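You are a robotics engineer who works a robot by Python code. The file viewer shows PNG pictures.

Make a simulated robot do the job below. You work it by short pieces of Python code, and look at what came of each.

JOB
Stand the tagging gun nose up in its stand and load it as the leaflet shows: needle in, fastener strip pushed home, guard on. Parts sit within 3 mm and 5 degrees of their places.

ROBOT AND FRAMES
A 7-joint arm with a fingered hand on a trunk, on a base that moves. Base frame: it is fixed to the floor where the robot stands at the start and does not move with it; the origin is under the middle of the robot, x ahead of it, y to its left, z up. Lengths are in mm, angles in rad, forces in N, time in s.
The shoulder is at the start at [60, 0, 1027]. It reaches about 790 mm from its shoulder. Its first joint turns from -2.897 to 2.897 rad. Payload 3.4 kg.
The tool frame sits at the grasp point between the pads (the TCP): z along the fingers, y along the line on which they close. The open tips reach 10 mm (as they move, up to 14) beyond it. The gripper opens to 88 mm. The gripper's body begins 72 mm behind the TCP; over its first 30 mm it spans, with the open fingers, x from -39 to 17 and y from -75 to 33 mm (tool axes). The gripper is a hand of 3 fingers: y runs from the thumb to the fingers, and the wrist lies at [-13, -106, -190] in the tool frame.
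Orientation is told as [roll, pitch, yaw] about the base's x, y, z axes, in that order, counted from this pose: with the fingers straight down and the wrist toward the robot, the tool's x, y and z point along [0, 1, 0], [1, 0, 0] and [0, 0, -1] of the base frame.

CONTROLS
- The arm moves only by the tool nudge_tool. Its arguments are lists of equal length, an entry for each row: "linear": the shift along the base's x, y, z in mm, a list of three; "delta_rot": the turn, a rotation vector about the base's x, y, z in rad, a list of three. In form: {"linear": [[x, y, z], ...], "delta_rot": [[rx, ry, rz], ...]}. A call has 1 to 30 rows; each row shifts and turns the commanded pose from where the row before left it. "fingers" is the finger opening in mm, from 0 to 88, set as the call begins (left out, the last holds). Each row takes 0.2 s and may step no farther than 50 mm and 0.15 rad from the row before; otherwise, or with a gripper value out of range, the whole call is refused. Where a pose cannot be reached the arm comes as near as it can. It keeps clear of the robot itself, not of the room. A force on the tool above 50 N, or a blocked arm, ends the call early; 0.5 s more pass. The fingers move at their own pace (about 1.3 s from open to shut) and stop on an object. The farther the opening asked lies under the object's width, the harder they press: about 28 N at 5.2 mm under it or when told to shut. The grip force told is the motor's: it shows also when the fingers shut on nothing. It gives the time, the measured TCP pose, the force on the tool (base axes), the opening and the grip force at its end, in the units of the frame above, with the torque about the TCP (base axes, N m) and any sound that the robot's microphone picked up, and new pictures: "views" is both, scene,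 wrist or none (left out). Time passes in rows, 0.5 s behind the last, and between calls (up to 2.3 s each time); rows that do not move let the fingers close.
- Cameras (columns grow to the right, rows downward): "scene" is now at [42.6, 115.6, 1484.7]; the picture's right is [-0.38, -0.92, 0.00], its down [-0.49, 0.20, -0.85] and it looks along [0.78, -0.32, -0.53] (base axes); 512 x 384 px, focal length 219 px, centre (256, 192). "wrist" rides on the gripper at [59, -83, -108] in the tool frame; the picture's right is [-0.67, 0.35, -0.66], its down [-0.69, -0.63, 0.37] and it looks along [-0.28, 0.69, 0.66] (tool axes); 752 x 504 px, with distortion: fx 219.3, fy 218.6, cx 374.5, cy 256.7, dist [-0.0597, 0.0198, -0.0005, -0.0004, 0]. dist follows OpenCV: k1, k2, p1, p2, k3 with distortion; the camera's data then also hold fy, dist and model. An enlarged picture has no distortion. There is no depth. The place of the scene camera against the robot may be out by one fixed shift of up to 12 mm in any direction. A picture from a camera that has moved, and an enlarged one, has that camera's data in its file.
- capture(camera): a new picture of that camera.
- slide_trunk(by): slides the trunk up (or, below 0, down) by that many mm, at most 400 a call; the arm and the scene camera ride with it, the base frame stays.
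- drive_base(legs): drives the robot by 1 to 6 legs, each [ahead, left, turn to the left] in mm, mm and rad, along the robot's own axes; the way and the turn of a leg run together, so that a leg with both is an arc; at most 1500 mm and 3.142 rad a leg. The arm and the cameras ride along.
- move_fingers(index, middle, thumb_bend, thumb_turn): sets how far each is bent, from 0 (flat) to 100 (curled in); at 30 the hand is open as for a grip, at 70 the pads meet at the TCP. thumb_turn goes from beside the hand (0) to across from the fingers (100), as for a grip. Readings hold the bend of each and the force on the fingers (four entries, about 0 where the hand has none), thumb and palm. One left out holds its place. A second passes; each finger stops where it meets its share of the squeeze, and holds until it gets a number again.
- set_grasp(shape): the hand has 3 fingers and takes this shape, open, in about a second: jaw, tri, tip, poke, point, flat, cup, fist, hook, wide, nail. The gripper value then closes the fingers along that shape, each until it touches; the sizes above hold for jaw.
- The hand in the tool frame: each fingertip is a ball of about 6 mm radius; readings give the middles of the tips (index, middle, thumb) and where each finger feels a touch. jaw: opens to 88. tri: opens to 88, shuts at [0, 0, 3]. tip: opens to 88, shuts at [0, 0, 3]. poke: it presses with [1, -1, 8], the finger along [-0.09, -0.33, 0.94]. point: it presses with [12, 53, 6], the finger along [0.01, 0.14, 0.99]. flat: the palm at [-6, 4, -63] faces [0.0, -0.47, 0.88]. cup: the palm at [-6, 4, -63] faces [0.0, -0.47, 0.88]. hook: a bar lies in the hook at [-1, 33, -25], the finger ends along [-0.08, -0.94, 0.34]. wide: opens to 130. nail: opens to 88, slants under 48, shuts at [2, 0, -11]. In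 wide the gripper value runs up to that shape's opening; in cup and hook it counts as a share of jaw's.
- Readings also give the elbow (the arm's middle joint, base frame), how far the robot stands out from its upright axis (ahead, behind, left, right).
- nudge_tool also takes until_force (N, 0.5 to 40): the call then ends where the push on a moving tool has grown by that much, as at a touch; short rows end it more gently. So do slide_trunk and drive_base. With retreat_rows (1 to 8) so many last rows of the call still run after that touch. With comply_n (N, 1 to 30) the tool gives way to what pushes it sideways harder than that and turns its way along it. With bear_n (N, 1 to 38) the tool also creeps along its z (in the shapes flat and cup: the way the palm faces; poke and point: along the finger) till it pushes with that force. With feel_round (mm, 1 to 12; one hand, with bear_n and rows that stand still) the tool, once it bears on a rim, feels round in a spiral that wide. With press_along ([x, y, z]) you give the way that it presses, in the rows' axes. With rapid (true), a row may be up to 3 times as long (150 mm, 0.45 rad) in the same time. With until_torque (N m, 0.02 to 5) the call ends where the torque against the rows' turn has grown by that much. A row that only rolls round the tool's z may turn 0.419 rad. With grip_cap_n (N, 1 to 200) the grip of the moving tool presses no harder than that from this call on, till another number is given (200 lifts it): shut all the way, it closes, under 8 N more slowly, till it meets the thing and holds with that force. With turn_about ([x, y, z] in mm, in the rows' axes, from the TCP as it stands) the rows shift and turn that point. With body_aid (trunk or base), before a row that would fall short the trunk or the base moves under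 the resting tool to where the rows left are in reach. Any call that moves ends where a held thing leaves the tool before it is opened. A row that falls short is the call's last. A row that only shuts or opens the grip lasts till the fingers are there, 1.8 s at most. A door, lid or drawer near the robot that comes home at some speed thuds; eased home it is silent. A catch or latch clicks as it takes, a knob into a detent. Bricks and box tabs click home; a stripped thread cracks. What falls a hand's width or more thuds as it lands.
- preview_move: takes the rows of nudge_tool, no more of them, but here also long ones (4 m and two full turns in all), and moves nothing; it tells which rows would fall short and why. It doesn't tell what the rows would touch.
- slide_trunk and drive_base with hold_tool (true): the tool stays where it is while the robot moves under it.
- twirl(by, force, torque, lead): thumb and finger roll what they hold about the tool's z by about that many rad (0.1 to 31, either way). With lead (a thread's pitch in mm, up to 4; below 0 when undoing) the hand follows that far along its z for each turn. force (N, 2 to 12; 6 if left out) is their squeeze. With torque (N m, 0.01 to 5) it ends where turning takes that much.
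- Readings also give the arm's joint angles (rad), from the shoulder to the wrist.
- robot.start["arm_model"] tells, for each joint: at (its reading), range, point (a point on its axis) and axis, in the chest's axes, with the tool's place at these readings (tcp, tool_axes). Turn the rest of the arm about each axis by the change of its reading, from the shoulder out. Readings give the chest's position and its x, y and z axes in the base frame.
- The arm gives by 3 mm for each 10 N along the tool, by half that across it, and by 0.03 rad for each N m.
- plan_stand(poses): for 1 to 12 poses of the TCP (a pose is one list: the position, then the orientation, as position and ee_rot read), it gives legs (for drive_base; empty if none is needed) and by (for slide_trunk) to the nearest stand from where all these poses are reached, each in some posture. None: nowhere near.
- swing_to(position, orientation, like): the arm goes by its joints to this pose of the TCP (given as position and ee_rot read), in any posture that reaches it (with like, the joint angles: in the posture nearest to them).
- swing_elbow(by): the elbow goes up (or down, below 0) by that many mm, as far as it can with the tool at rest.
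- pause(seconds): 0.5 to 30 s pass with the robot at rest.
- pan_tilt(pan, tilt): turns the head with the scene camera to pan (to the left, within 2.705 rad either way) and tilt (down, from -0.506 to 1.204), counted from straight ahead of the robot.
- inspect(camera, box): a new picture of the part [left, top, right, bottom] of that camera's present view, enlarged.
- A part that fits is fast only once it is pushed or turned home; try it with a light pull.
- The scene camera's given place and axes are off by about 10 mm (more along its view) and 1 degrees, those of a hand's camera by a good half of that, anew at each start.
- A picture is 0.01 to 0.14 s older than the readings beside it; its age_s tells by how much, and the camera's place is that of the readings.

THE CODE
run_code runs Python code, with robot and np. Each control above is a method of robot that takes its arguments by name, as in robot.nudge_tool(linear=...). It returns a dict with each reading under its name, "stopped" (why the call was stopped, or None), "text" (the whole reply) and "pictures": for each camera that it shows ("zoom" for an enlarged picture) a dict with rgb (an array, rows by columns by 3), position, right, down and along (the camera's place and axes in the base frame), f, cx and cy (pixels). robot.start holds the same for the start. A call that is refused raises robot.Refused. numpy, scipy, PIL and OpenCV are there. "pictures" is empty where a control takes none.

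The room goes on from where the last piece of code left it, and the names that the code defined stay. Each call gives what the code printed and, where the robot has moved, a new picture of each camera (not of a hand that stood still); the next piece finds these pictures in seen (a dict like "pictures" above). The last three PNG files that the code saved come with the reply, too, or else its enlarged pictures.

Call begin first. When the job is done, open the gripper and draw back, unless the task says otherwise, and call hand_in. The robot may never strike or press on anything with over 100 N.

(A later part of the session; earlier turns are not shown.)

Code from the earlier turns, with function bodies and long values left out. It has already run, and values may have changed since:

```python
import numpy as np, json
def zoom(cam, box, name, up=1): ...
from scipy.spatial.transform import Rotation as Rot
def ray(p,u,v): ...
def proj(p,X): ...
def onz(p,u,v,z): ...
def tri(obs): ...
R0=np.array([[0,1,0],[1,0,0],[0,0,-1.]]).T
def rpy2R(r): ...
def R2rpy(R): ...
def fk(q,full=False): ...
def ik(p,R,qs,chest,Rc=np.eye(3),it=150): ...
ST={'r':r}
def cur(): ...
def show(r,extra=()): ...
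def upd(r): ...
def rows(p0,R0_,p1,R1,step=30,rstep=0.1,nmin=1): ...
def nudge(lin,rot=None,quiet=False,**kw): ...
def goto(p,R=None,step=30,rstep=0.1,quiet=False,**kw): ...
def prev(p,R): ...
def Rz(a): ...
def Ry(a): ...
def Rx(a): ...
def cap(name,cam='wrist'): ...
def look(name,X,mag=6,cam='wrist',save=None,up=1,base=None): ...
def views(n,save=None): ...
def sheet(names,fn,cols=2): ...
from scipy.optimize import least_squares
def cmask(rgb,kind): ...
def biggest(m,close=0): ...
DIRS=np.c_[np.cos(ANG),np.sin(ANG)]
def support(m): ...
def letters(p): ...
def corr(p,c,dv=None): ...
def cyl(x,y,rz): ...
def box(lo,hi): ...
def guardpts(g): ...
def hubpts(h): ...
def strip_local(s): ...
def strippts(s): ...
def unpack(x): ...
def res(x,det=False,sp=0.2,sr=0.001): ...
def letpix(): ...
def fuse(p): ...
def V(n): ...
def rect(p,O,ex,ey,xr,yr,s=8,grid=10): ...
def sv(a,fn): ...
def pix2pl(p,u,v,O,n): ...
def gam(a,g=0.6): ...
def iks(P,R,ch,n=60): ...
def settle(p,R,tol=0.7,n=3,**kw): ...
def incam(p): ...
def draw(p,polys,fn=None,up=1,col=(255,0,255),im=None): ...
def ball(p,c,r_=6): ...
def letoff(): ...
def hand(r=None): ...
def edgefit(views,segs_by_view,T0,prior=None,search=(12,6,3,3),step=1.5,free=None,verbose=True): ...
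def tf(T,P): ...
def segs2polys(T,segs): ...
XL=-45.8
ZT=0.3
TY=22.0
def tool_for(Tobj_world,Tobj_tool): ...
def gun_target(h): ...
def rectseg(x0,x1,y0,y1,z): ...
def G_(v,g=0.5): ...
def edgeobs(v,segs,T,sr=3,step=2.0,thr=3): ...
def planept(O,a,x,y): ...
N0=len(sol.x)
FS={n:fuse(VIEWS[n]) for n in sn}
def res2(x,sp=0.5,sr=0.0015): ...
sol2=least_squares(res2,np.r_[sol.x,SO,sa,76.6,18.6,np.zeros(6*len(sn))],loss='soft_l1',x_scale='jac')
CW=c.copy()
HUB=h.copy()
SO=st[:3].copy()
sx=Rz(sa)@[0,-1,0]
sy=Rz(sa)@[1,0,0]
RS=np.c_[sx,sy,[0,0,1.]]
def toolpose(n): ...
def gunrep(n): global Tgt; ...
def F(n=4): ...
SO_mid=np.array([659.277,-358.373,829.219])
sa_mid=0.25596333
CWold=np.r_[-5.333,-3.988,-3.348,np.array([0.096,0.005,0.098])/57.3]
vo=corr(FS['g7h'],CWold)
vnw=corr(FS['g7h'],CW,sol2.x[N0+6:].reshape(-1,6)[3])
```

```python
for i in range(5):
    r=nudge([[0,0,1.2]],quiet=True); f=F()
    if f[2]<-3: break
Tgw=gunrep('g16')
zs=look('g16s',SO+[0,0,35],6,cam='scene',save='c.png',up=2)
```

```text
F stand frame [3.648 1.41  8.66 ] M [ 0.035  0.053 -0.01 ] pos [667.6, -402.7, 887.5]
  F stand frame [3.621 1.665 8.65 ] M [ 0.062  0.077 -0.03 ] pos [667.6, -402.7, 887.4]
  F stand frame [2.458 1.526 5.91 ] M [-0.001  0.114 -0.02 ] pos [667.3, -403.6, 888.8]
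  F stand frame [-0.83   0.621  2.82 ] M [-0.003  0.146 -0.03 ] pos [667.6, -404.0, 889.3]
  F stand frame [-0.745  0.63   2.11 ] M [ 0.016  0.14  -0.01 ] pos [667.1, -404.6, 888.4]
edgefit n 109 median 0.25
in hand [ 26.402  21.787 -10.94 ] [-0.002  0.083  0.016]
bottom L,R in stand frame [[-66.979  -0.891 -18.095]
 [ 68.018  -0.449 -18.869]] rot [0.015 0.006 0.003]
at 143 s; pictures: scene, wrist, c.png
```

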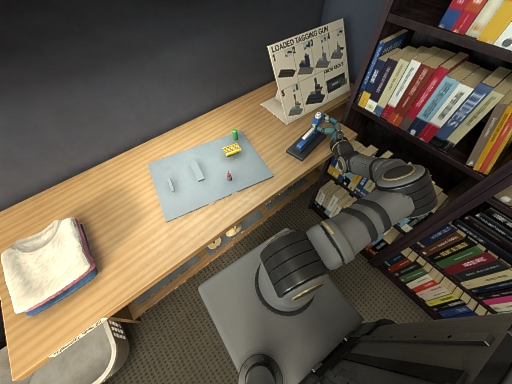

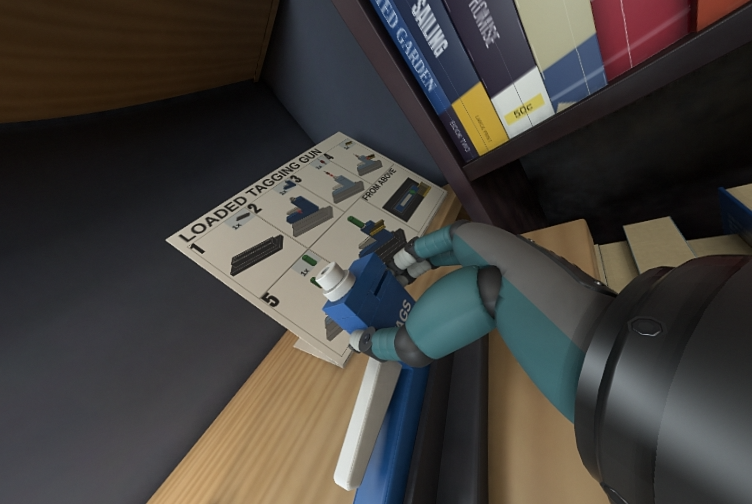

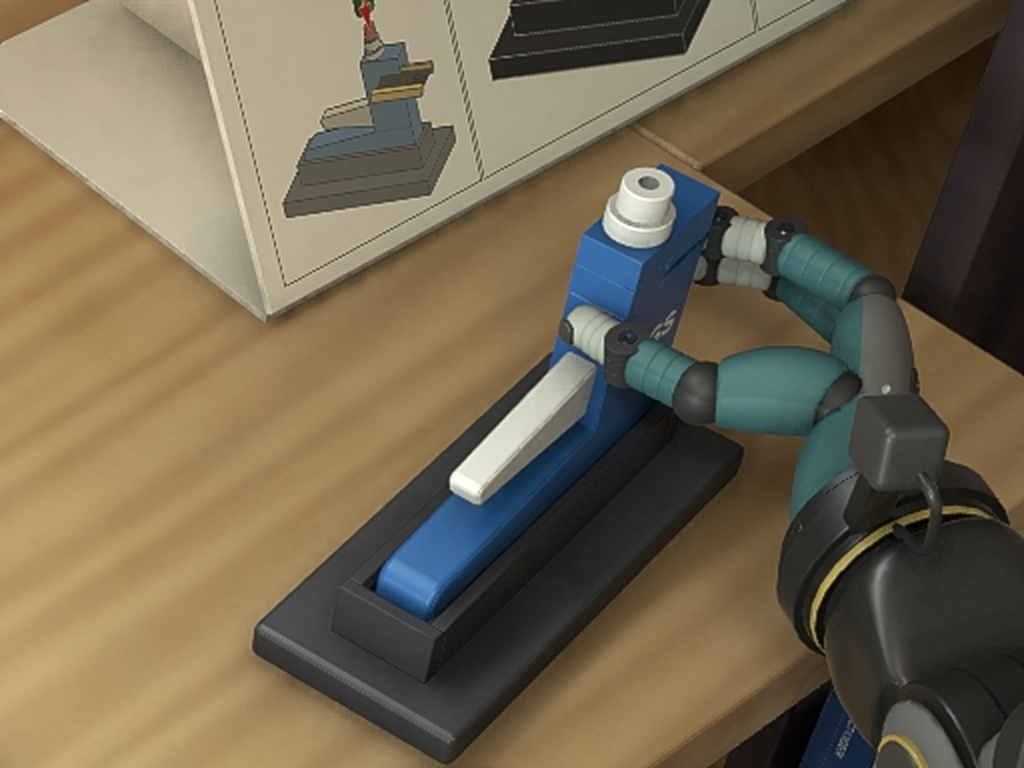

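```python
for i in range(5):
    r=nudge([[0,0,1.5]],quiet=True); f=F()
    if f[2]<-3 or r['position'][2]>893: break
Tgw=gunrep('g17')
zs=look('g17s',SO+[0,0,35],6,cam='scene',save='c.png',up=2)
```

```text
F stand frame [-0.952  0.508  0.06 ] M [ 0.024  0.17  -0.06 ] pos [666.5, -403.3, 891.4]
  F stand frame [-2.83  0.05 -1.3 ] M [-0.016  0.056 -0.02 ] pos [668.1, -404.9, 891.9]
  F stand frame [-0.949  0.166 -1.57 ] M [0.008 0.029 0.03 ] pos [666.2, -404.7, 895.6]
edgefit n 109 median 0.24
in hand [ 26.586  20.785 -11.016] [-0.003  0.081  0.004]
bottom L,R in stand frame [[-67.184  -0.675 -13.87 ]
 [ 67.811  -0.197 -12.819]] rot [ 0.012 -0.008  0.004]
at 148 s; pictures: scene, wrist, c.png
```

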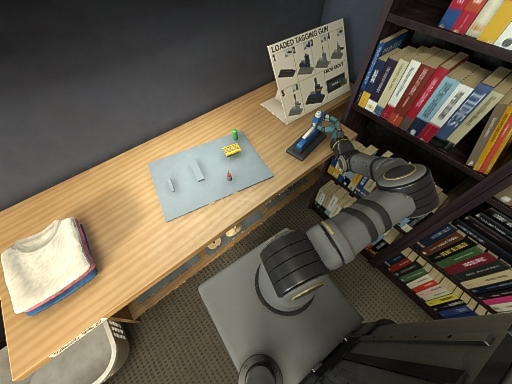

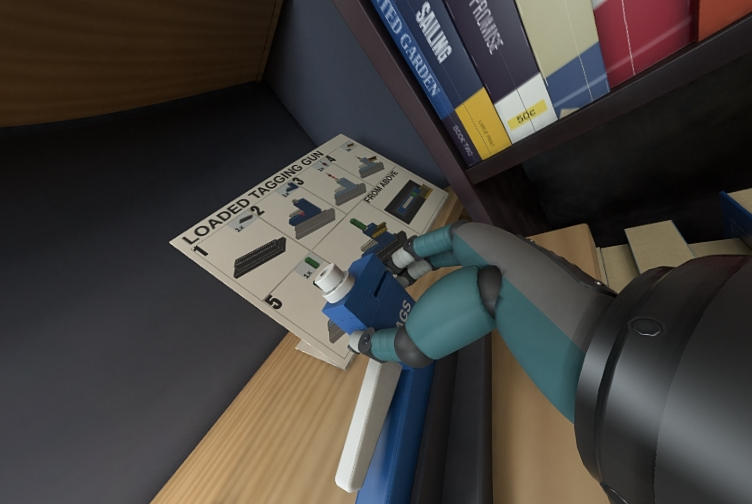

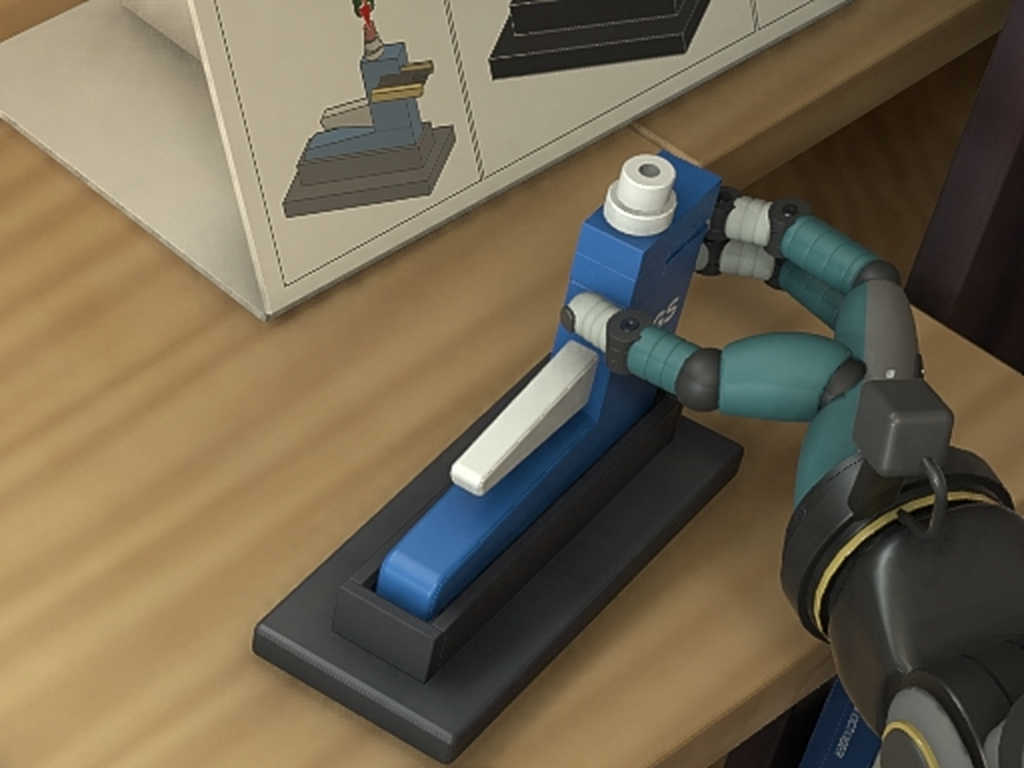

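```python
r=nudge([[0,0,-1.5]]*14,until_force=17); F()
Tgw=gunrep('g18')
for i in range(8):
    r=nudge([[0,0,1.5]],quiet=True); f=F()
    if f[2]<3.5: break
r=nudge([[0,0,0]]*5,fingers=75); hand()
Tgw=gunrep('g19')
zs=look('g19s',SO+[0,0,35],6,cam='scene',save='c.png',up=2)
```

```text
t 150.7 stopped: stopped in row 13: the force on the tool changed by as much as was asked; the commanded pose now lies on the row's line, as far along as the tool got position=[667.6, -404.9, 887.7] ee_rot=[1.508, -0.019, -1.31] ft_force=[-1.1, -0.6, 5.2] moment=[0.04, -0.01, 0.0] gripper_width=32.9 grip_force=28.0
   >> touch: [[6.1, 21.7, 3.5], [-9.0, 20.8, 3.0], [1.8, -24.8, 3.2]]
  F stand frame [0.707 0.135 5.41 ] M [ 0.015  0.058 -0.03 ] pos [667.4, -404.7, 887.6]
edgefit n 109 median 0.21
in hand [ 28.66   21.613 -10.715] [-0.002  0.073  0.025]
bottom L,R in stand frame [[-67.888  -1.034 -17.395]
 [ 67.108  -0.67  -18.393]] rot [0.004 0.007 0.003]
  F stand frame [1.386 0.081 4.25 ] M [-0.006  0.095 -0.02 ] pos [667.3, -404.7, 887.8]
  F stand frame [-0.075 -0.363  0.7  ] M [0.021 0.16  0.01 ] pos [668.7, -403.8, 887.6]
t 156.3 stopped: None position=[668.6, -403.8, 887.3] ee_rot=[1.5, -0.017, -1.305] ft_force=[-0.3, 0.0, -0.1] moment=[0.02, 0.01, 0.02] gripper_width=74.6 grip_force=0.1
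  tips [[5.0, 43.5, 3.6], [-9.8, 43.7, 2.7], [0.9, -43.3, 1.9]] forces [0.0, 0.1, 0.0, 0.0, 0.0, 0.0] bend [36.0, 36.0, 37.0, 98.0]
edgefit n 109 median 0.24
in hand [ 27.884  21.513 -10.42 ] [0.003 0.076 0.024]
bottom L,R in stand frame [[-68.331  -0.287 -18.105]
 [ 66.659   0.949 -19.073]] rot [0.004 0.007 0.009]
at 156 s; pictures: scene, wrist, c.png
```

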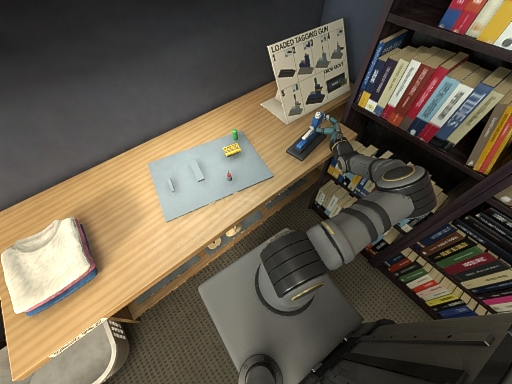

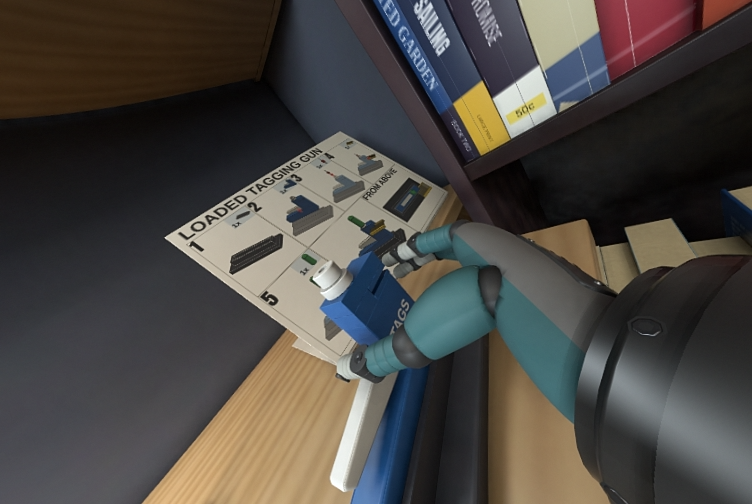

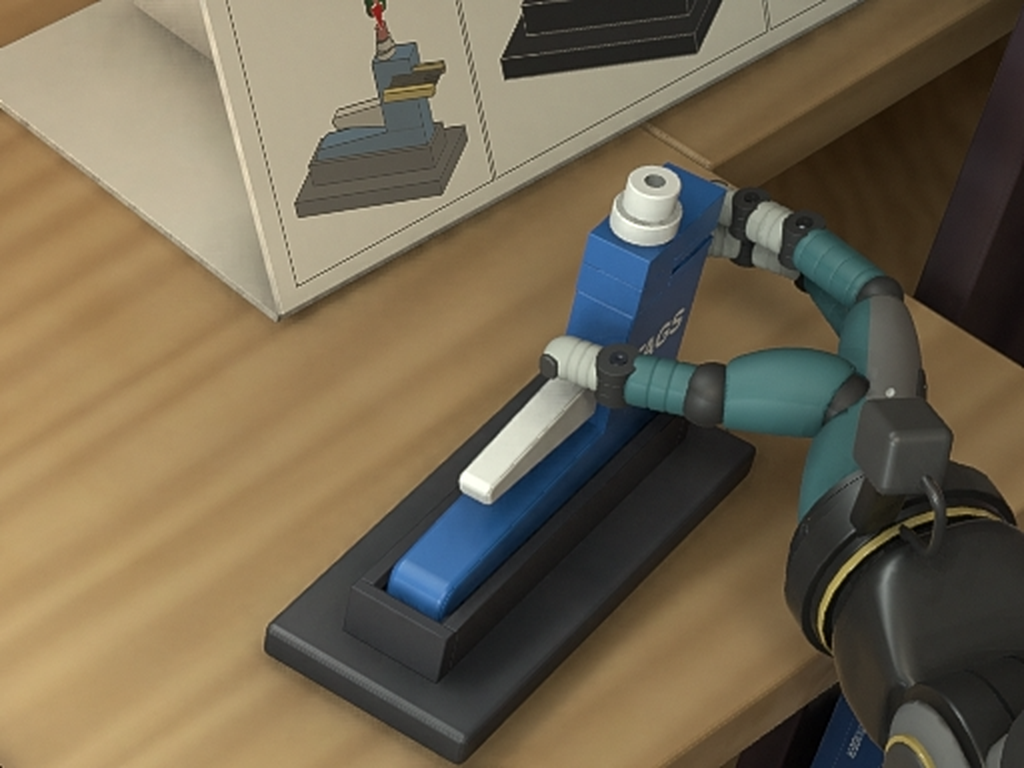

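```python
TGW=Tgw
r=nudge([-sy*8+[0,0,1]]*6,until_force=4)
NOSE=tf(TGW,[-32,11,16])
def gv(n,mag=5,X=None):
    nudge([[0,0,0]]*2,quiet=True); p=cap(n); return look(n+'n',tf(TGW,[-23,11,0]) if X is None else X,mag,base=p)
gv('n1',3.5)
r=goto(cur()[0]+[0,0,60],step=15); gv('n2',4)
r=goto([620,-330,1010],Rz(-1.0)@Ry(0)@R0,step=12,rstep=0.07)
gv('n3')
sheet(['n1n','n2n','n3n','n3'],'a.png')
```

```text
t 158.7 stopped: None position=[621.2, -416.3, 894.4] ee_rot=[1.498, -0.017, -1.309] ft_force=[-0.9, 0.1, 0.5] moment=[-0.01, 0.01, 0.01] gripper_width=74.6 grip_force=0.1
t 160.4 stopped: None position=[621.3, -417.9, 951.9] ee_rot=[1.497, -0.018, -1.31] ft_force=[1.0, -0.3, 0.6] moment=[-0.04, -0.02, 0.01] gripper_width=74.6 grip_force=0.0 joint angles=[-1.22, -1.1, -2.279, 1.613, -1.501, -0.651, 1.902] elbow=[226.8, -177.0, 1125.2]
t 164.7 stopped: None position=[616.8, -351.6, 994.2] ee_rot=[0.418, -0.057, -1.075] ft_force=[0.6, 0.0, 0.1] moment=[-0.01, 0.0, -0.02] gripper_width=74.6 grip_force=0.2 joint angles=[-1.607, -0.347, -2.573, 1.731, -2.773, -0.4, 2.993] elbow=[308.9, -55.3, 1261.7]
   >> out of reach, approached as far as the arm can: row 17 (row 17: joint 3, 7 at its end (1 is at the shoulder); short by 5.0 mm and 0.07 rad)
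at 165 s; pictures: scene, wrist, a.png
```

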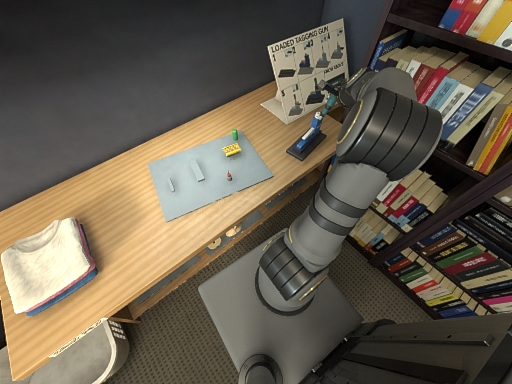

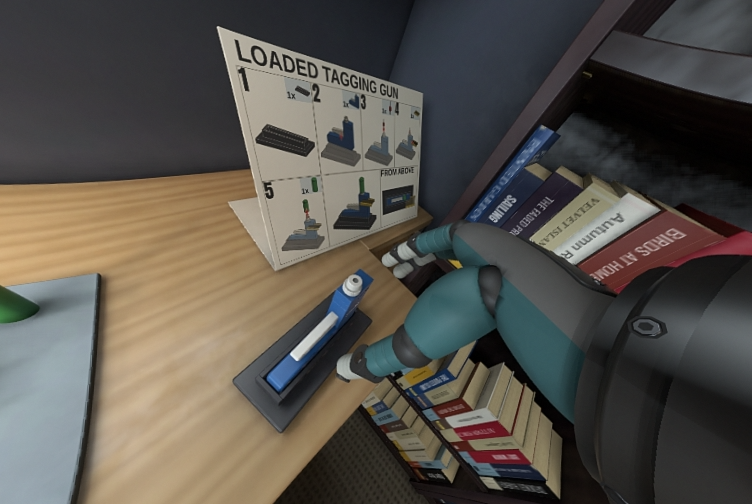

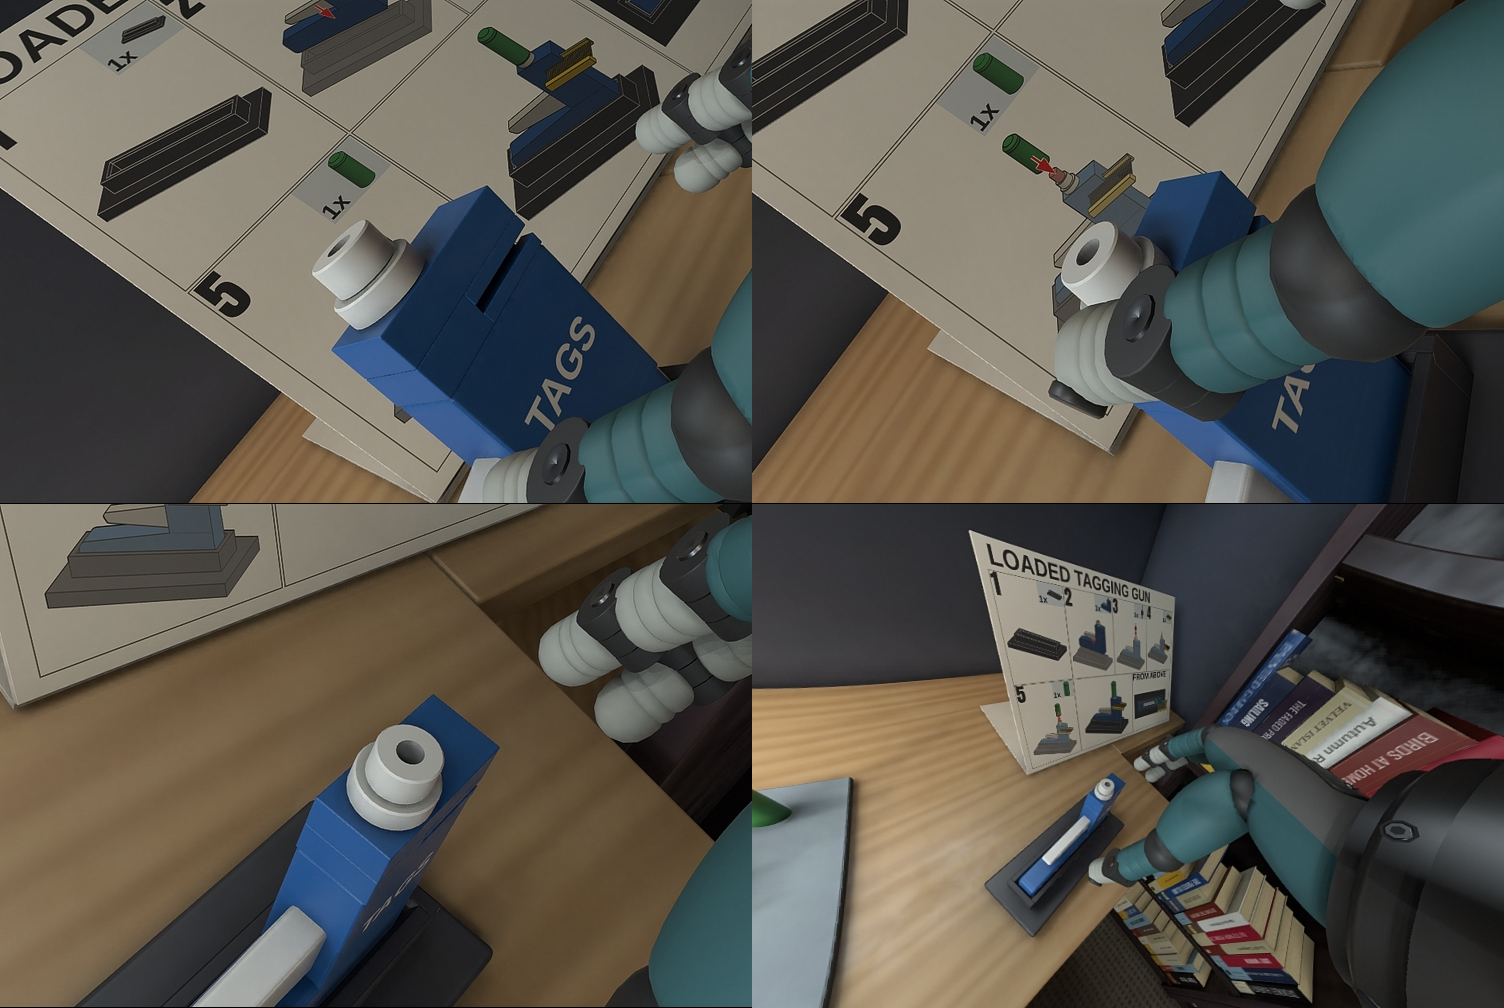

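```python
r=goto([600,-250,1060],step=15)
qn=np.array(ST['r']['joint angles']); ch=np.array(ST['r']['chest position'])
def simswing(qn,q,n=9):
    for t in np.linspace(0,1,n):
        pp,RR,pts,_=fk(qn+(q-qn)*t,True); print('   tcp',(pp+ch).round(),'z',RR[:,2].round(2),'elbow',(pts[3]+ch).round(),'wrist',(pts[5]+ch).round())
Pu=np.array([680,-130,1050.])
q,e,pts=ik(Pu,R0,[0.5,0.2,0,1.9,0,0.6,-0.3],ch); print(q,e); simswing(qn,q)
```

```text
t 168.2 stopped: None position=[599.0, -249.7, 1059.4] ee_rot=[0.418, -0.057, -1.075] ft_force=[0.2, -0.3, 0.7] moment=[0.02, -0.01, -0.03] gripper_width=74.6 grip_force=0.1 joint angles=[-1.119, 0.223, -2.171, 2.014, -2.299, -0.632, 2.813] elbow=[330.4, 81.2, 1283.4]
[ 0.68   0.032  0.075  1.794  0.484  0.821 -0.85 ] 3.963517097717392e-06
   tcp [ 599. -251. 1059.] z [ 0.38  0.15 -0.91] elbow [ 327.   80. 1285.] wrist [ 466. -193. 1221.]
   tcp [ 639. -275. 1076.] z [ 0.45 -0.03 -0.89] elbow [ 336.   69. 1284.] wrist [ 487. -194. 1210.]
   tcp [ 658. -302. 1088.] z [ 0.45 -0.23 -0.86] elbow [ 341.   58. 1283.] wrist [ 506. -194. 1200.]
   tcp [ 658. -324. 1088.] z [ 0.37 -0.37 -0.85] elbow [ 342.   48. 1282.] wrist [ 523. -191. 1194.]
   tcp [ 649. -330. 1074.] z [ 0.23 -0.41 -0.88] elbow [ 340.   40. 1282.] wrist [ 536. -187. 1194.]
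   tcp [ 641. -311. 1052.] z [ 0.08 -0.34 -0.94] elbow [ 336.   34. 1283.] wrist [ 548. -180. 1199.]
   tcp [ 643. -268. 1034.] z [-0.03 -0.22 -0.98] elbow [ 331.   31. 1283.] wrist [ 558. -171. 1209.]
   tcp [ 658. -205. 1031.] z [-0.06 -0.1  -0.99] elbow [ 325.   30. 1284.] wrist [ 567. -158. 1223.]
   tcp [ 680. -130. 1050.] z [-0. -0. -1.] elbow [ 320.   33. 1285.] wrist [ 574. -143. 1240.]
at 168 s; pictures: scene, wrist
```

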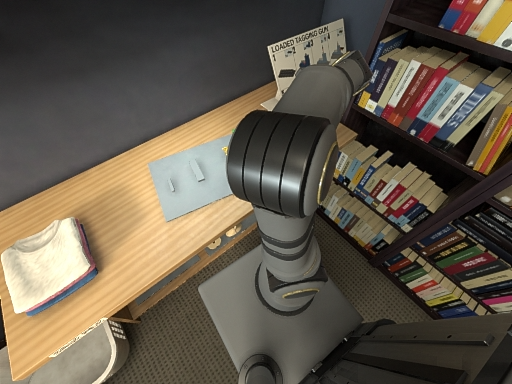

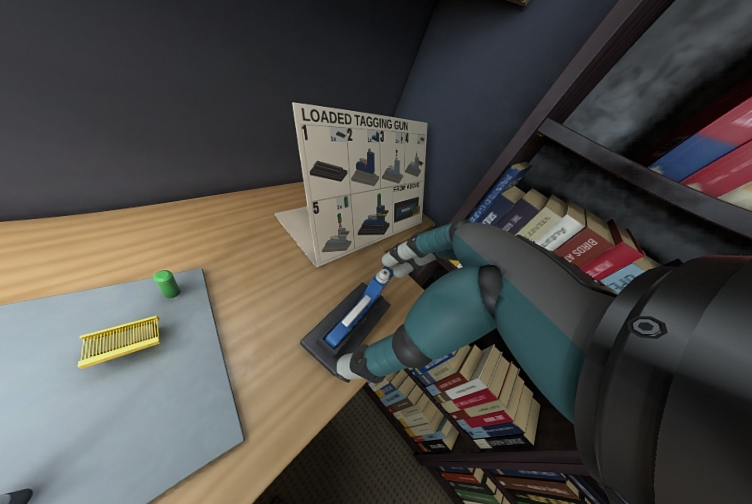

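```python
r=upd(robot.swing_to(position=[680,-130,1050],orientation=[0,0,0],like=[float(x) for x in q])); show(r,['joint angles','elbow'])
r=upd(robot.drive_base(legs=[[10,-150,0]])); show(r,['chest position','stands out','robot x, y, heading'])
r=upd(robot.pan_tilt(pan=-0.4,tilt=0.95))
```

```text
t 172.2 stopped: None position=[680.3, -130.8, 1048.9] ee_rot=[-0.002, -0.005, 0.001] ft_force=[-0.2, 0.8, -0.3] moment=[0.01, -0.01, -0.01] gripper_width=74.6 grip_force=0.1 joint angles=[0.506, 0.033, -0.106, 1.798, 0.501, 0.82, -0.869] elbow=[321.5, 35.7, 1288.7]
t 173.9 stopped: None position=[689.6, -278.9, 1050.6] ee_rot=[0.001, 0.002, 0.001] ft_force=[1.2, -0.4, 0.1] moment=[0.03, 0.03, 0.01] gripper_width=74.6 grip_force=0.1 chest position=[235.6, -89.6, 1027.3] stands out=[517.0, 276.0, 261.0, 261.0] robot x, y, heading=[235.4, -90.4, 0.001]
at 175 s; pictures: scene, wrist
```

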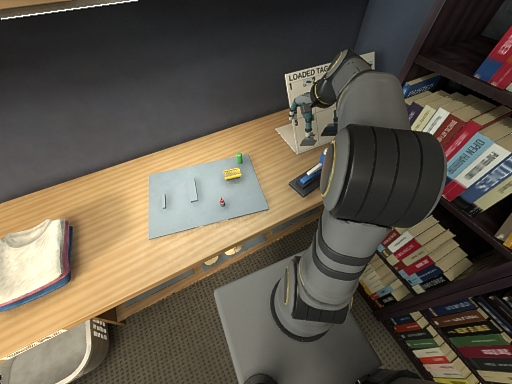

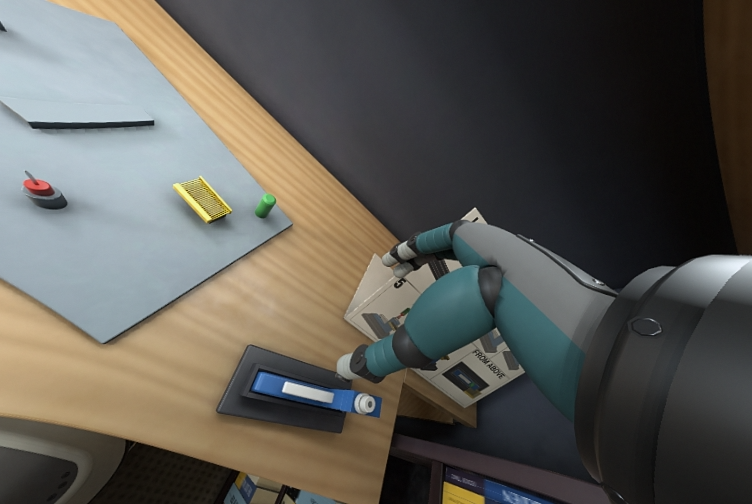

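```python
names=[]
for sh in ['tip','tri','jaw']:
    r=upd(robot.set_grasp(shape=sh))
    for w in (30,20,10,0):
        r=nudge([[0,0,0]]*5,fingers=w,quiet=True); print(sh,w,r['gripper_width'],r['fingertips'],r['bend'])
        if w==10:
            p=cap('h'+sh); look('h'+sh+'z',cur()[0],4,base=p); names.append('h'+sh+'z')
r=nudge([[0,0,0]]*3,fingers=30,quiet=True)
sheet(names,'a.png')
```

```text
tip 30 30.6 [[0.0, 20.5, 3.1], [-7.0, -2.8, -38.3], [0.5, -22.4, 2.2]] [56.0, 93.0, 56.0, 100.0]
tip 20 20.3 [[-0.2, 15.5, 3.7], [-7.0, -2.8, -38.3], [-0.3, -16.8, 1.8]] [61.0, 93.0, 61.0, 100.0]
tip 10 12.0 [[1.1, 10.8, 3.3], [-7.0, -2.8, -38.3], [-0.6, -12.7, 2.4]] [65.0, 93.0, 65.0, 100.0]
tip 0 0.8 [[5.7, -20.3, -9.4], [-8.7, 1.4, -45.4], [-2.3, 13.2, -7.5]] [80.0, 96.0, 87.0, 100.0]
tri 30 29.2 [[7.7, 21.7, 3.5], [-5.7, 20.9, 2.5], [-0.3, -22.0, 2.9]] [56.0, 57.0, 58.0, 100.0]
tri 20 18.6 [[6.7, 16.1, 2.7], [-7.4, 15.8, 3.9], [-0.4, -15.8, 3.2]] [61.0, 60.0, 62.0, 100.0]
tri 10 10.5 [[7.7, 10.6, 2.8], [-6.8, 12.0, 3.2], [0.3, -11.5, 2.0]] [65.0, 65.0, 65.0, 100.0]
tri 0 0.2 [[7.5, 0.0, 1.9], [-7.4, 0.6, 0.9], [0.3, 1.7, 1.1]] [72.0, 72.0, 75.0, 100.0]
jaw 30 29.7 [[5.3, 21.1, 2.8], [-9.0, 20.2, 3.0], [-0.2, -21.8, 4.0]] [57.0, 56.0, 57.0, 100.0]
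jaw 20 21.1 [[4.7, 15.4, 2.6], [-8.9, 16.0, 3.2], [-0.4, -17.0, 1.6]] [61.0, 61.0, 60.0, 100.0]
jaw 10 9.5 [[5.4, 11.6, 4.1], [-10.4, 11.0, 2.6], [0.3, -10.3, 1.9]] [65.0, 66.0, 65.0, 100.0]
jaw 0 0.0 [[5.0, -1.3, 2.2], [-8.3, 1.0, 1.5], [-2.3, 1.5, 0.5]] [72.0, 72.0, 74.0, 100.0]
at 201 s; pictures: scene, wrist, a.png
```

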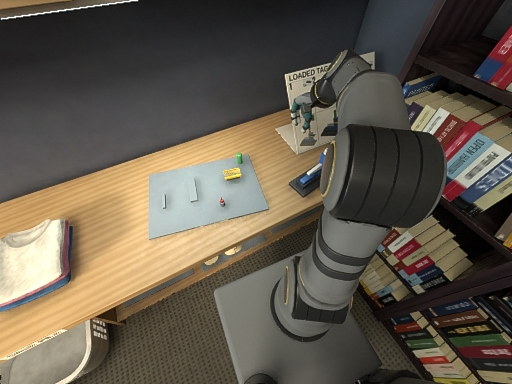

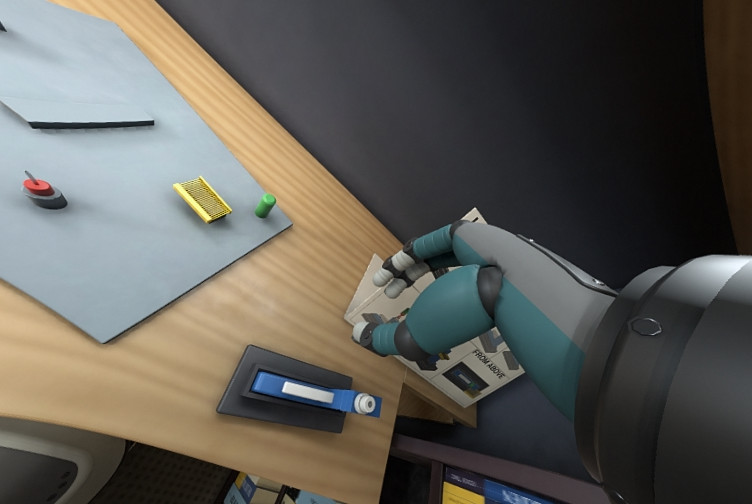

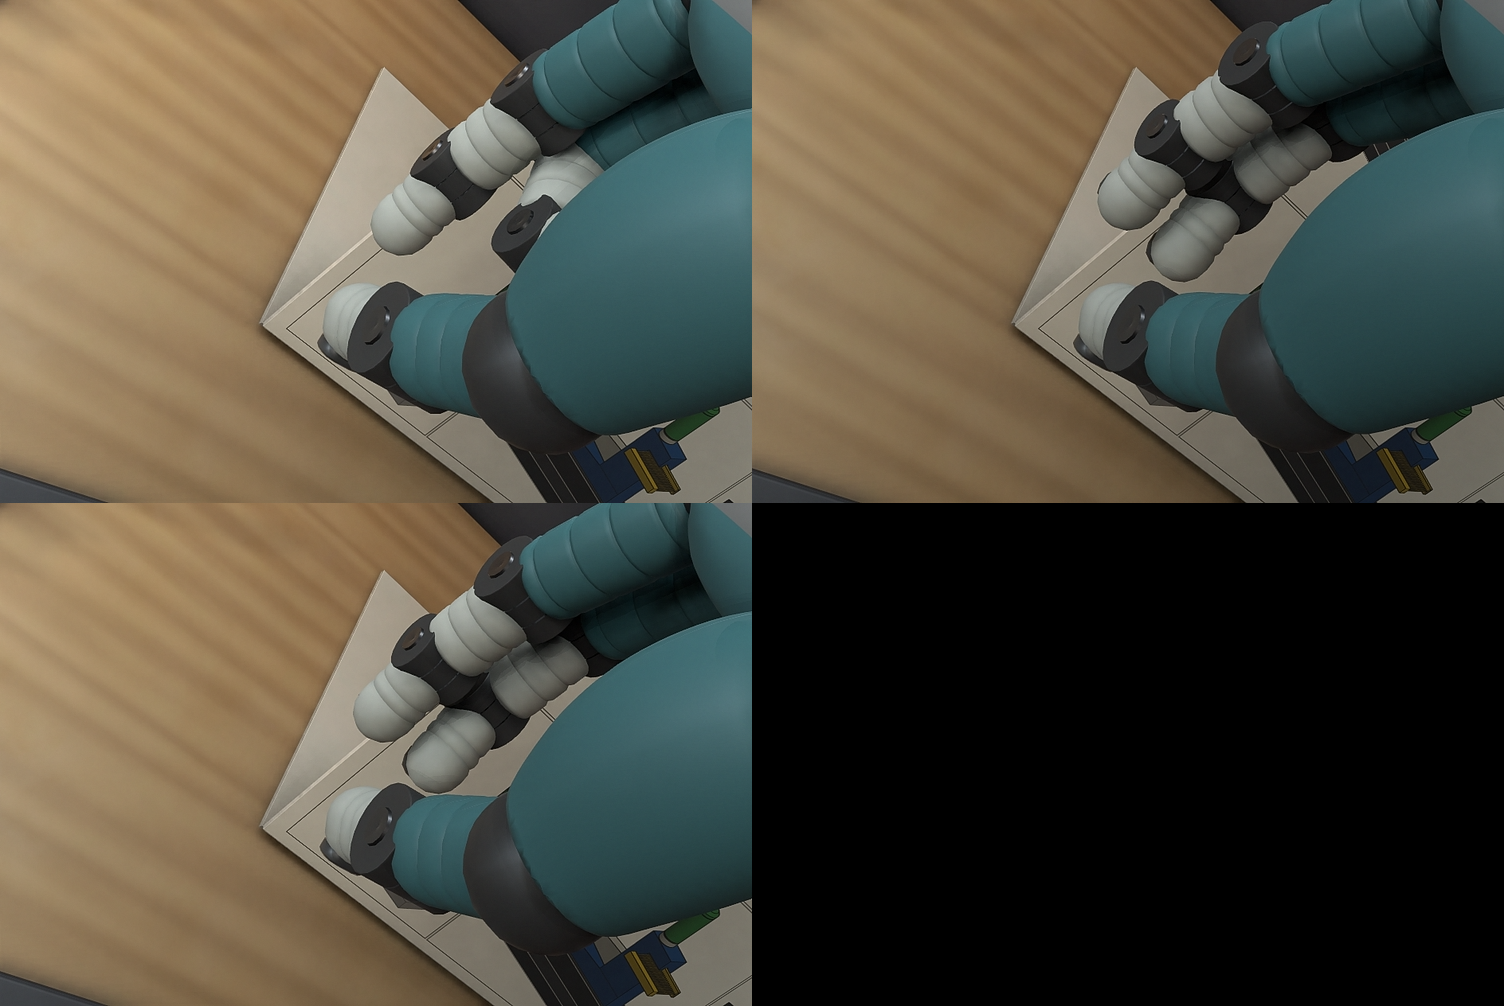

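```python
r=upd(robot.set_grasp(shape='tri')); r=nudge([[0,0,0]]*3,fingers=30,quiet=True)
for n,dp,yaw in [('n4',[-10,-10,45],0.26),('n5',[0,-25,45],0.9),('n6',[0,-10,45],-0.6)]:
    RR=Rz(yaw)@R0
    prev(NOSE+dp,RR)
    r=goto(NOSE+dp,RR,step=15,rstep=0.08); gv(n,5)
    if n!='n6': look(n+'s',NOSE,6,cam='scene')
sheet(['n4n','n5n','n6n','n5s'],'a.png')
```

```text
every row is in reach
fingertips at the last pose, as now bent (base frame): [[676.0, -389.0, 973.0], [680.0, -403.0, 973.0], [637.0, -407.0, 974.0]]
t 206.2 stopped: None position=[657.5, -402.2, 975.4] ee_rot=[0.006, 0.001, 0.26] ft_force=[0.5, -0.5, -0.3] moment=[0.01, -0.05, 0.01] gripper_width=31.1 grip_force=0.0 joint angles=[0.794, 0.431, -0.176, 1.529, 0.785, 1.079, -1.552] elbow=[388.2, -192.9, 1249.1]
every row is in reach
fingertips at the last pose, as now bent (base frame): [[675.0, -396.0, 974.0], [686.0, -405.0, 975.0], [654.0, -434.0, 975.0]]
t 209.1 stopped: None position=[667.2, -418.4, 976.7] ee_rot=[-0.003, -0.004, 0.902] ft_force=[0.3, -0.1, -0.2] moment=[0.01, -0.01, 0.0] gripper_width=31.1 grip_force=0.0 joint angles=[0.887, 0.812, -0.077, 0.92, 0.679, 1.607, -1.89] elbow=[428.5, -255.1, 1183.4]
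every row is in reach
fingertips at the last pose, as now bent (base frame): [[689.0, -407.0, 974.0], [681.0, -418.0, 974.0], [649.0, -388.0, 975.0]]
t 214.2 stopped: None position=[667.3, -400.5, 975.6] ee_rot=[-0.004, 0.0, -0.601] ft_force=[0.0, 0.7, -0.3] moment=[-0.01, 0.01, 0.02] gripper_width=31.1 grip_force=0.0 joint angles=[0.403, 0.225, -0.393, 1.822, 0.38, 0.496, -0.438] elbow=[374.5, -137.2, 1270.6]
at 215 s; pictures: scene, wrist, a.png
```

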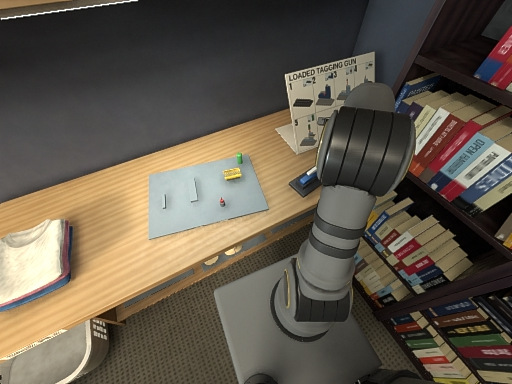

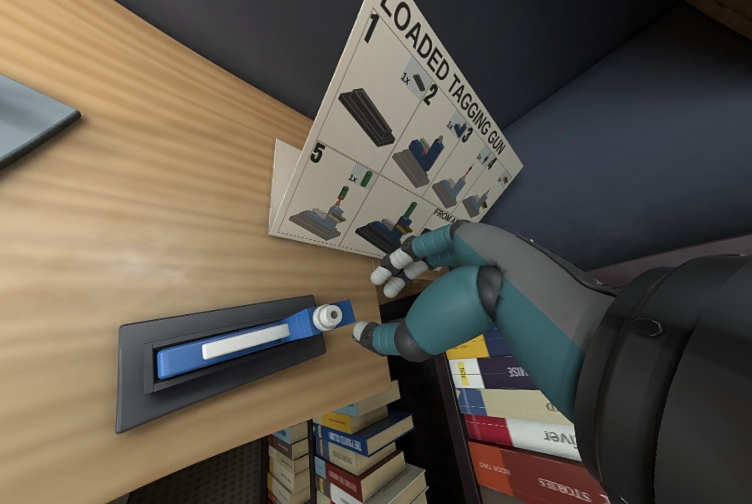

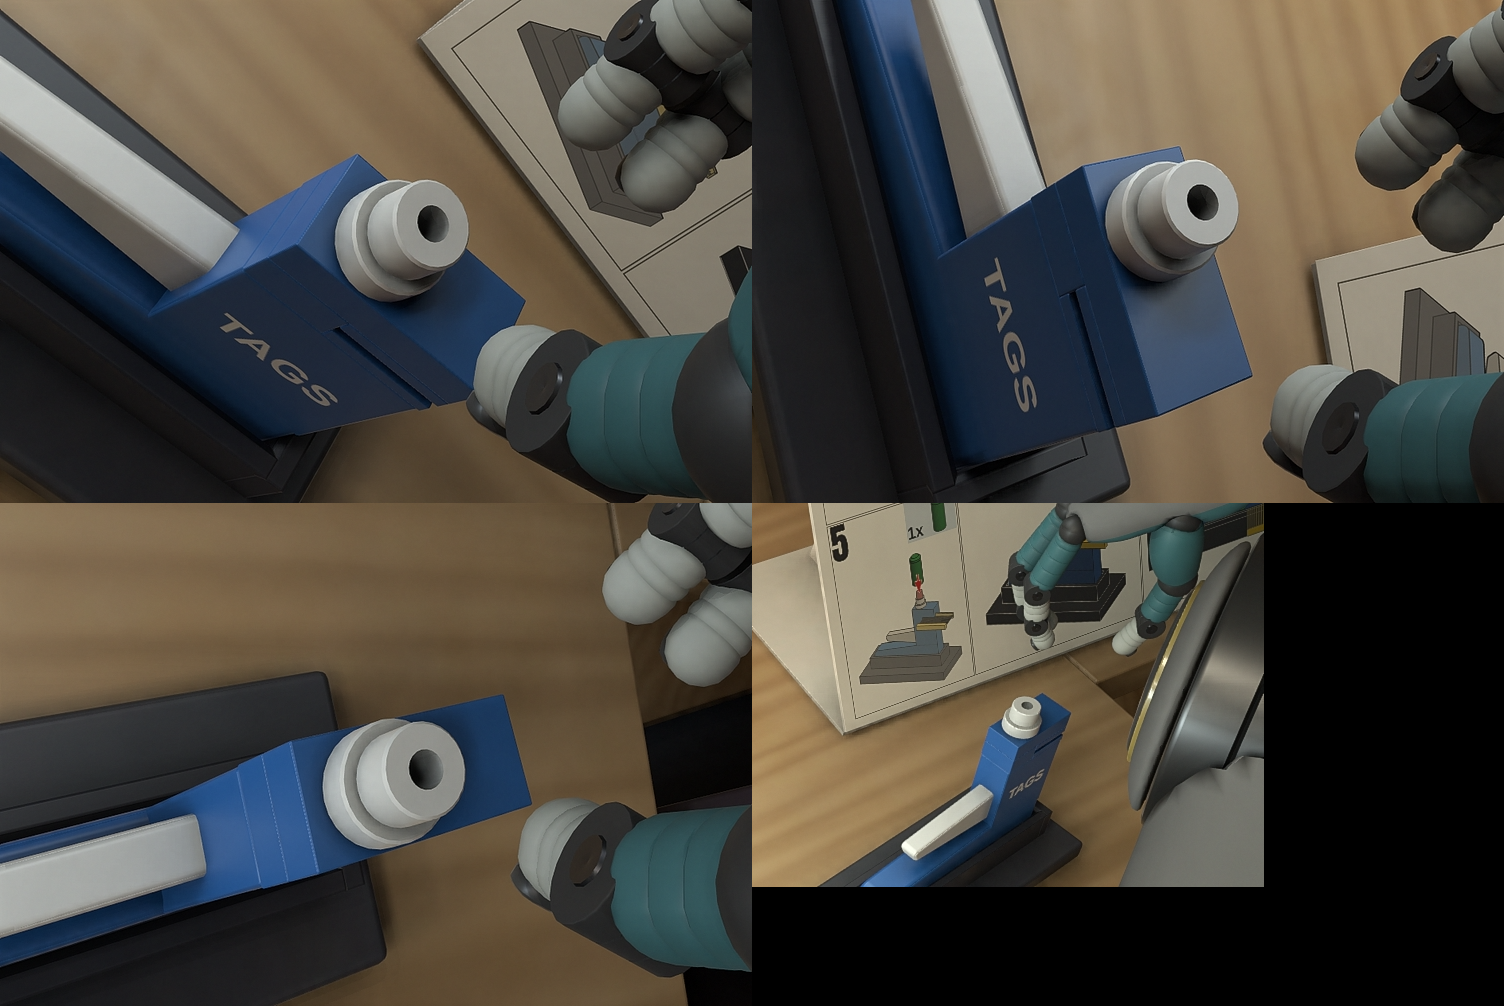

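```python
def circsegs(c,r_,n=24,a0=0,a1=2*np.pi):
    t=np.linspace(a0,a1,n+1); P=np.c_[c[0]+r_*np.cos(t),c[1]+r_*np.sin(t),c[2]+0*t]; return [(P[i],P[i+1]) for i in range(n)]
TOP=[((XL,0,ZT),(0,0,ZT)),((XL,0,ZT),(XL,TY,ZT)),((0,0,ZT),(0,TY,ZT)),((-10,TY,ZT),(0,TY,ZT)),((XL,TY,ZT),(-40,TY,ZT))]
VERT=[((XL,TY,ZT),(XL,TY,-35)),((0,0,ZT),(0,0,-13)),((XL,0,ZT),(XL,0,-20)),((-0.3,0,-25),(-0.3,0,-65))]
def mkprior(T0,sp=1.5,sr=0.004,c=(-23,11,0)):
    c=np.array(c,float)
    return lambda R,t: np.r_[(R@c+t-T0[0]@c-T0[1])/sp, Rot.from_matrix(R@T0[0].T).as_rotvec()/sr]
T0=(Rz(0.005)@RS,TGW[1])
fits={}
ims=[]
for n in ['n1n','n3n','n4n','n5n','n6n']:
    v=G_(V(n),0.7); T=edgefit([v],[TOP+VERT],T0,prior=mkprior(T0),search=(14,8,4,3)); fits[n]=T
    print(n,(tf(T,[-23,11,0])-SO)@RS,Rot.from_matrix(RS.T@T[0]).as_rotvec())
def ingun(v,T):
    q=dict(v); q['position']=T[0].T@(v['position']-T[1])
    for k in ('right','down','along'): q[k]=T[0].T@v[k]
    return q
hc={'n1n':(339,246),'n3n':(410.5,247.5),'n4n':(432,223.5),'n5n':(450.5,201.5),'n6n':(426,267)}
X,e=tri([(ingun(V(n),fits[n]),*uv) for n,uv in hc.items()]); print('hole',X,e); HOLE=X
for n in ['n3n','n4n','n5n','n6n']:
    ims.append(rect(G_(ingun(V(n),fits[n]),0.8),X,[1,0,0],[0,1,0],(-12,12),(-12,12),s=15,grid=2))
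sv(np.hstack(ims),'a.png')
sv(rect(G_(ingun(V('n1n'),fits['n1n']),0.8),[X[0],X[1],0],[1,0,0],[0,0,1],(-16,16),(-5,22),s=20,grid=2),'b.png')
```

```text
edgefit n 143 median 0.21
n1n [45.036  0.447 82.58 ] [0.001 0.004 0.005]
edgefit n 143 median 0.23
n3n [45.891 -0.174 81.486] [0.006 0.001 0.003]
edgefit n 139 median 0.54
n4n [45.978  0.671 81.471] [0.001 0.001 0.003]
edgefit n 141 median 0.22
n5n [45.49  -0.835 83.202] [-0.004 -0.003  0.006]
edgefit n 143 median 0.26
n6n [44.54  -0.051 82.201] [-0.012  0.004  0.004]
hole [-32.078  10.884  16.34 ] [0.08, 0.44, 0.15, 0.23, 0.22]
at 215 s; pictures: a.png, b.png
```

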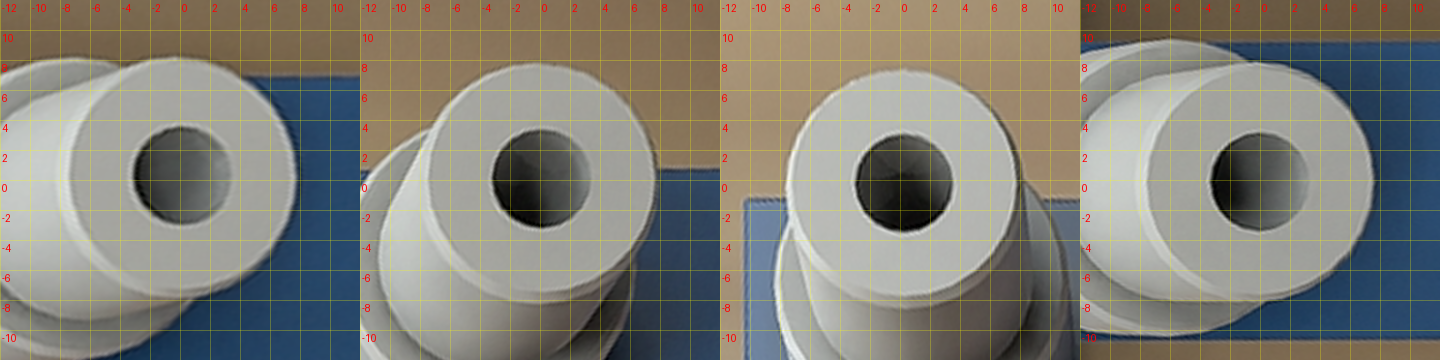

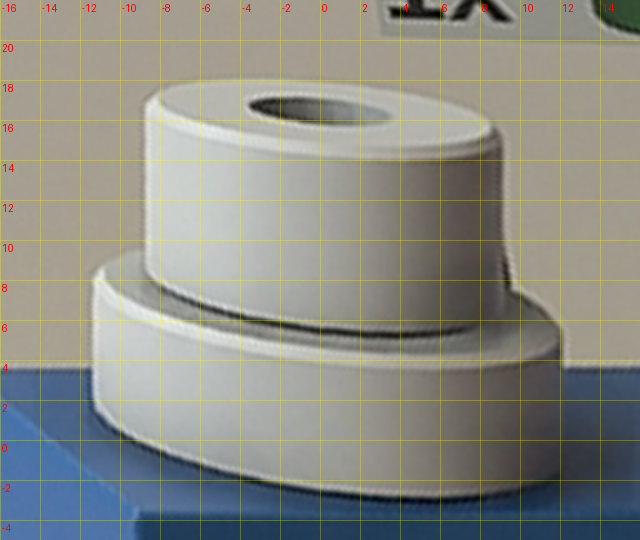

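```python
HOLE=np.array([-32.05,10.95,16.3])
TGW=(Rz(0.004)@RS, None); TGW=(TGW[0],SO+RS@[45.4,0,82.2]-TGW[0]@[-23,11,0]); NOSE=tf(TGW,HOLE); print(NOSE)
r=goto([660,-300,1000],R0,step=15,rstep=0.08)
Ph=np.array([HUB[0]-0.7,HUB[1],837.4])
r=goto(Ph+[0,0,120],R0,step=20)
r=goto(Ph+[0,0,35],R0,step=12,fingers=28); nudge([[0,0,0]]*2,quiet=True)
def hubfit(n,save=None):
    p=cap(n); z=look(n+'z',[HUB[0],HUB[1],835],6,base=p)
    v=V(n+'z'); m=biggest(cmask(v['rgb'],'red'),2); o=support(m)
    so=least_squares(lambda x:(proj(v,hubpts([x[0],x[1],*HUB[2:]]))@DIRS.T).max(0)-o,HUB[:2],loss='cauchy',f_scale=1.5)
    tp,tR=toolpose(n); hb=np.r_[so.x,835]
    print('hub seen at',so.x,'res',np.median(np.abs(so.fun)).round(2),'tool',tp,'hub-tool',hb-tp)
    if save: draw(v,[cyl(*so.x,[(HUB[4],HUB[3])]),cyl(*so.x,[(HUB[4],HUB[2])])],save,up=1.5)
    return hb-tp
d=hubfit('p1','a.png')
```

```text
[ 667.564 -393.112  931.696]
t 217.0 stopped: None position=[659.1, -300.5, 999.4] ee_rot=[0.001, 0.003, 0.0] ft_force=[0.8, -0.7, -0.2] moment=[0.01, 0.01, 0.0] gripper_width=31.1 grip_force=0.0 joint angles=[0.469, 0.042, -0.248, 1.948, 0.635, 0.744, -1.1] elbow=[332.2, -117.4, 1286.2]
t 220.4 stopped: None position=[680.4, -6.6, 959.9] ee_rot=[-0.001, 0.004, -0.004] ft_force=[0.3, 0.0, -0.2] moment=[0.0, 0.02, 0.03] gripper_width=31.1 grip_force=0.0 joint angles=[0.382, -0.12, 0.604, 2.239, -0.206, 0.384, 0.41] elbow=[300.1, -70.1, 1290.2]
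t 222.4 stopped: None position=[675.2, -5.8, 871.5] ee_rot=[-0.003, -0.004, 0.008] ft_force=[0.3, -0.1, -0.2] moment=[-0.01, 0.01, -0.01] gripper_width=29.3 grip_force=0.0 joint angles=[0.321, 0.124, 0.583, 2.36, -1.393, 0.211, 1.548] elbow=[359.2, -90.1, 1278.7]
hub seen at [677.67   -7.558] res 0.3 tool [674.682  -6.134 871.899] hub-tool [  2.988  -1.424 -36.899]
at 223 s; pictures: scene, wrist, a.png
```

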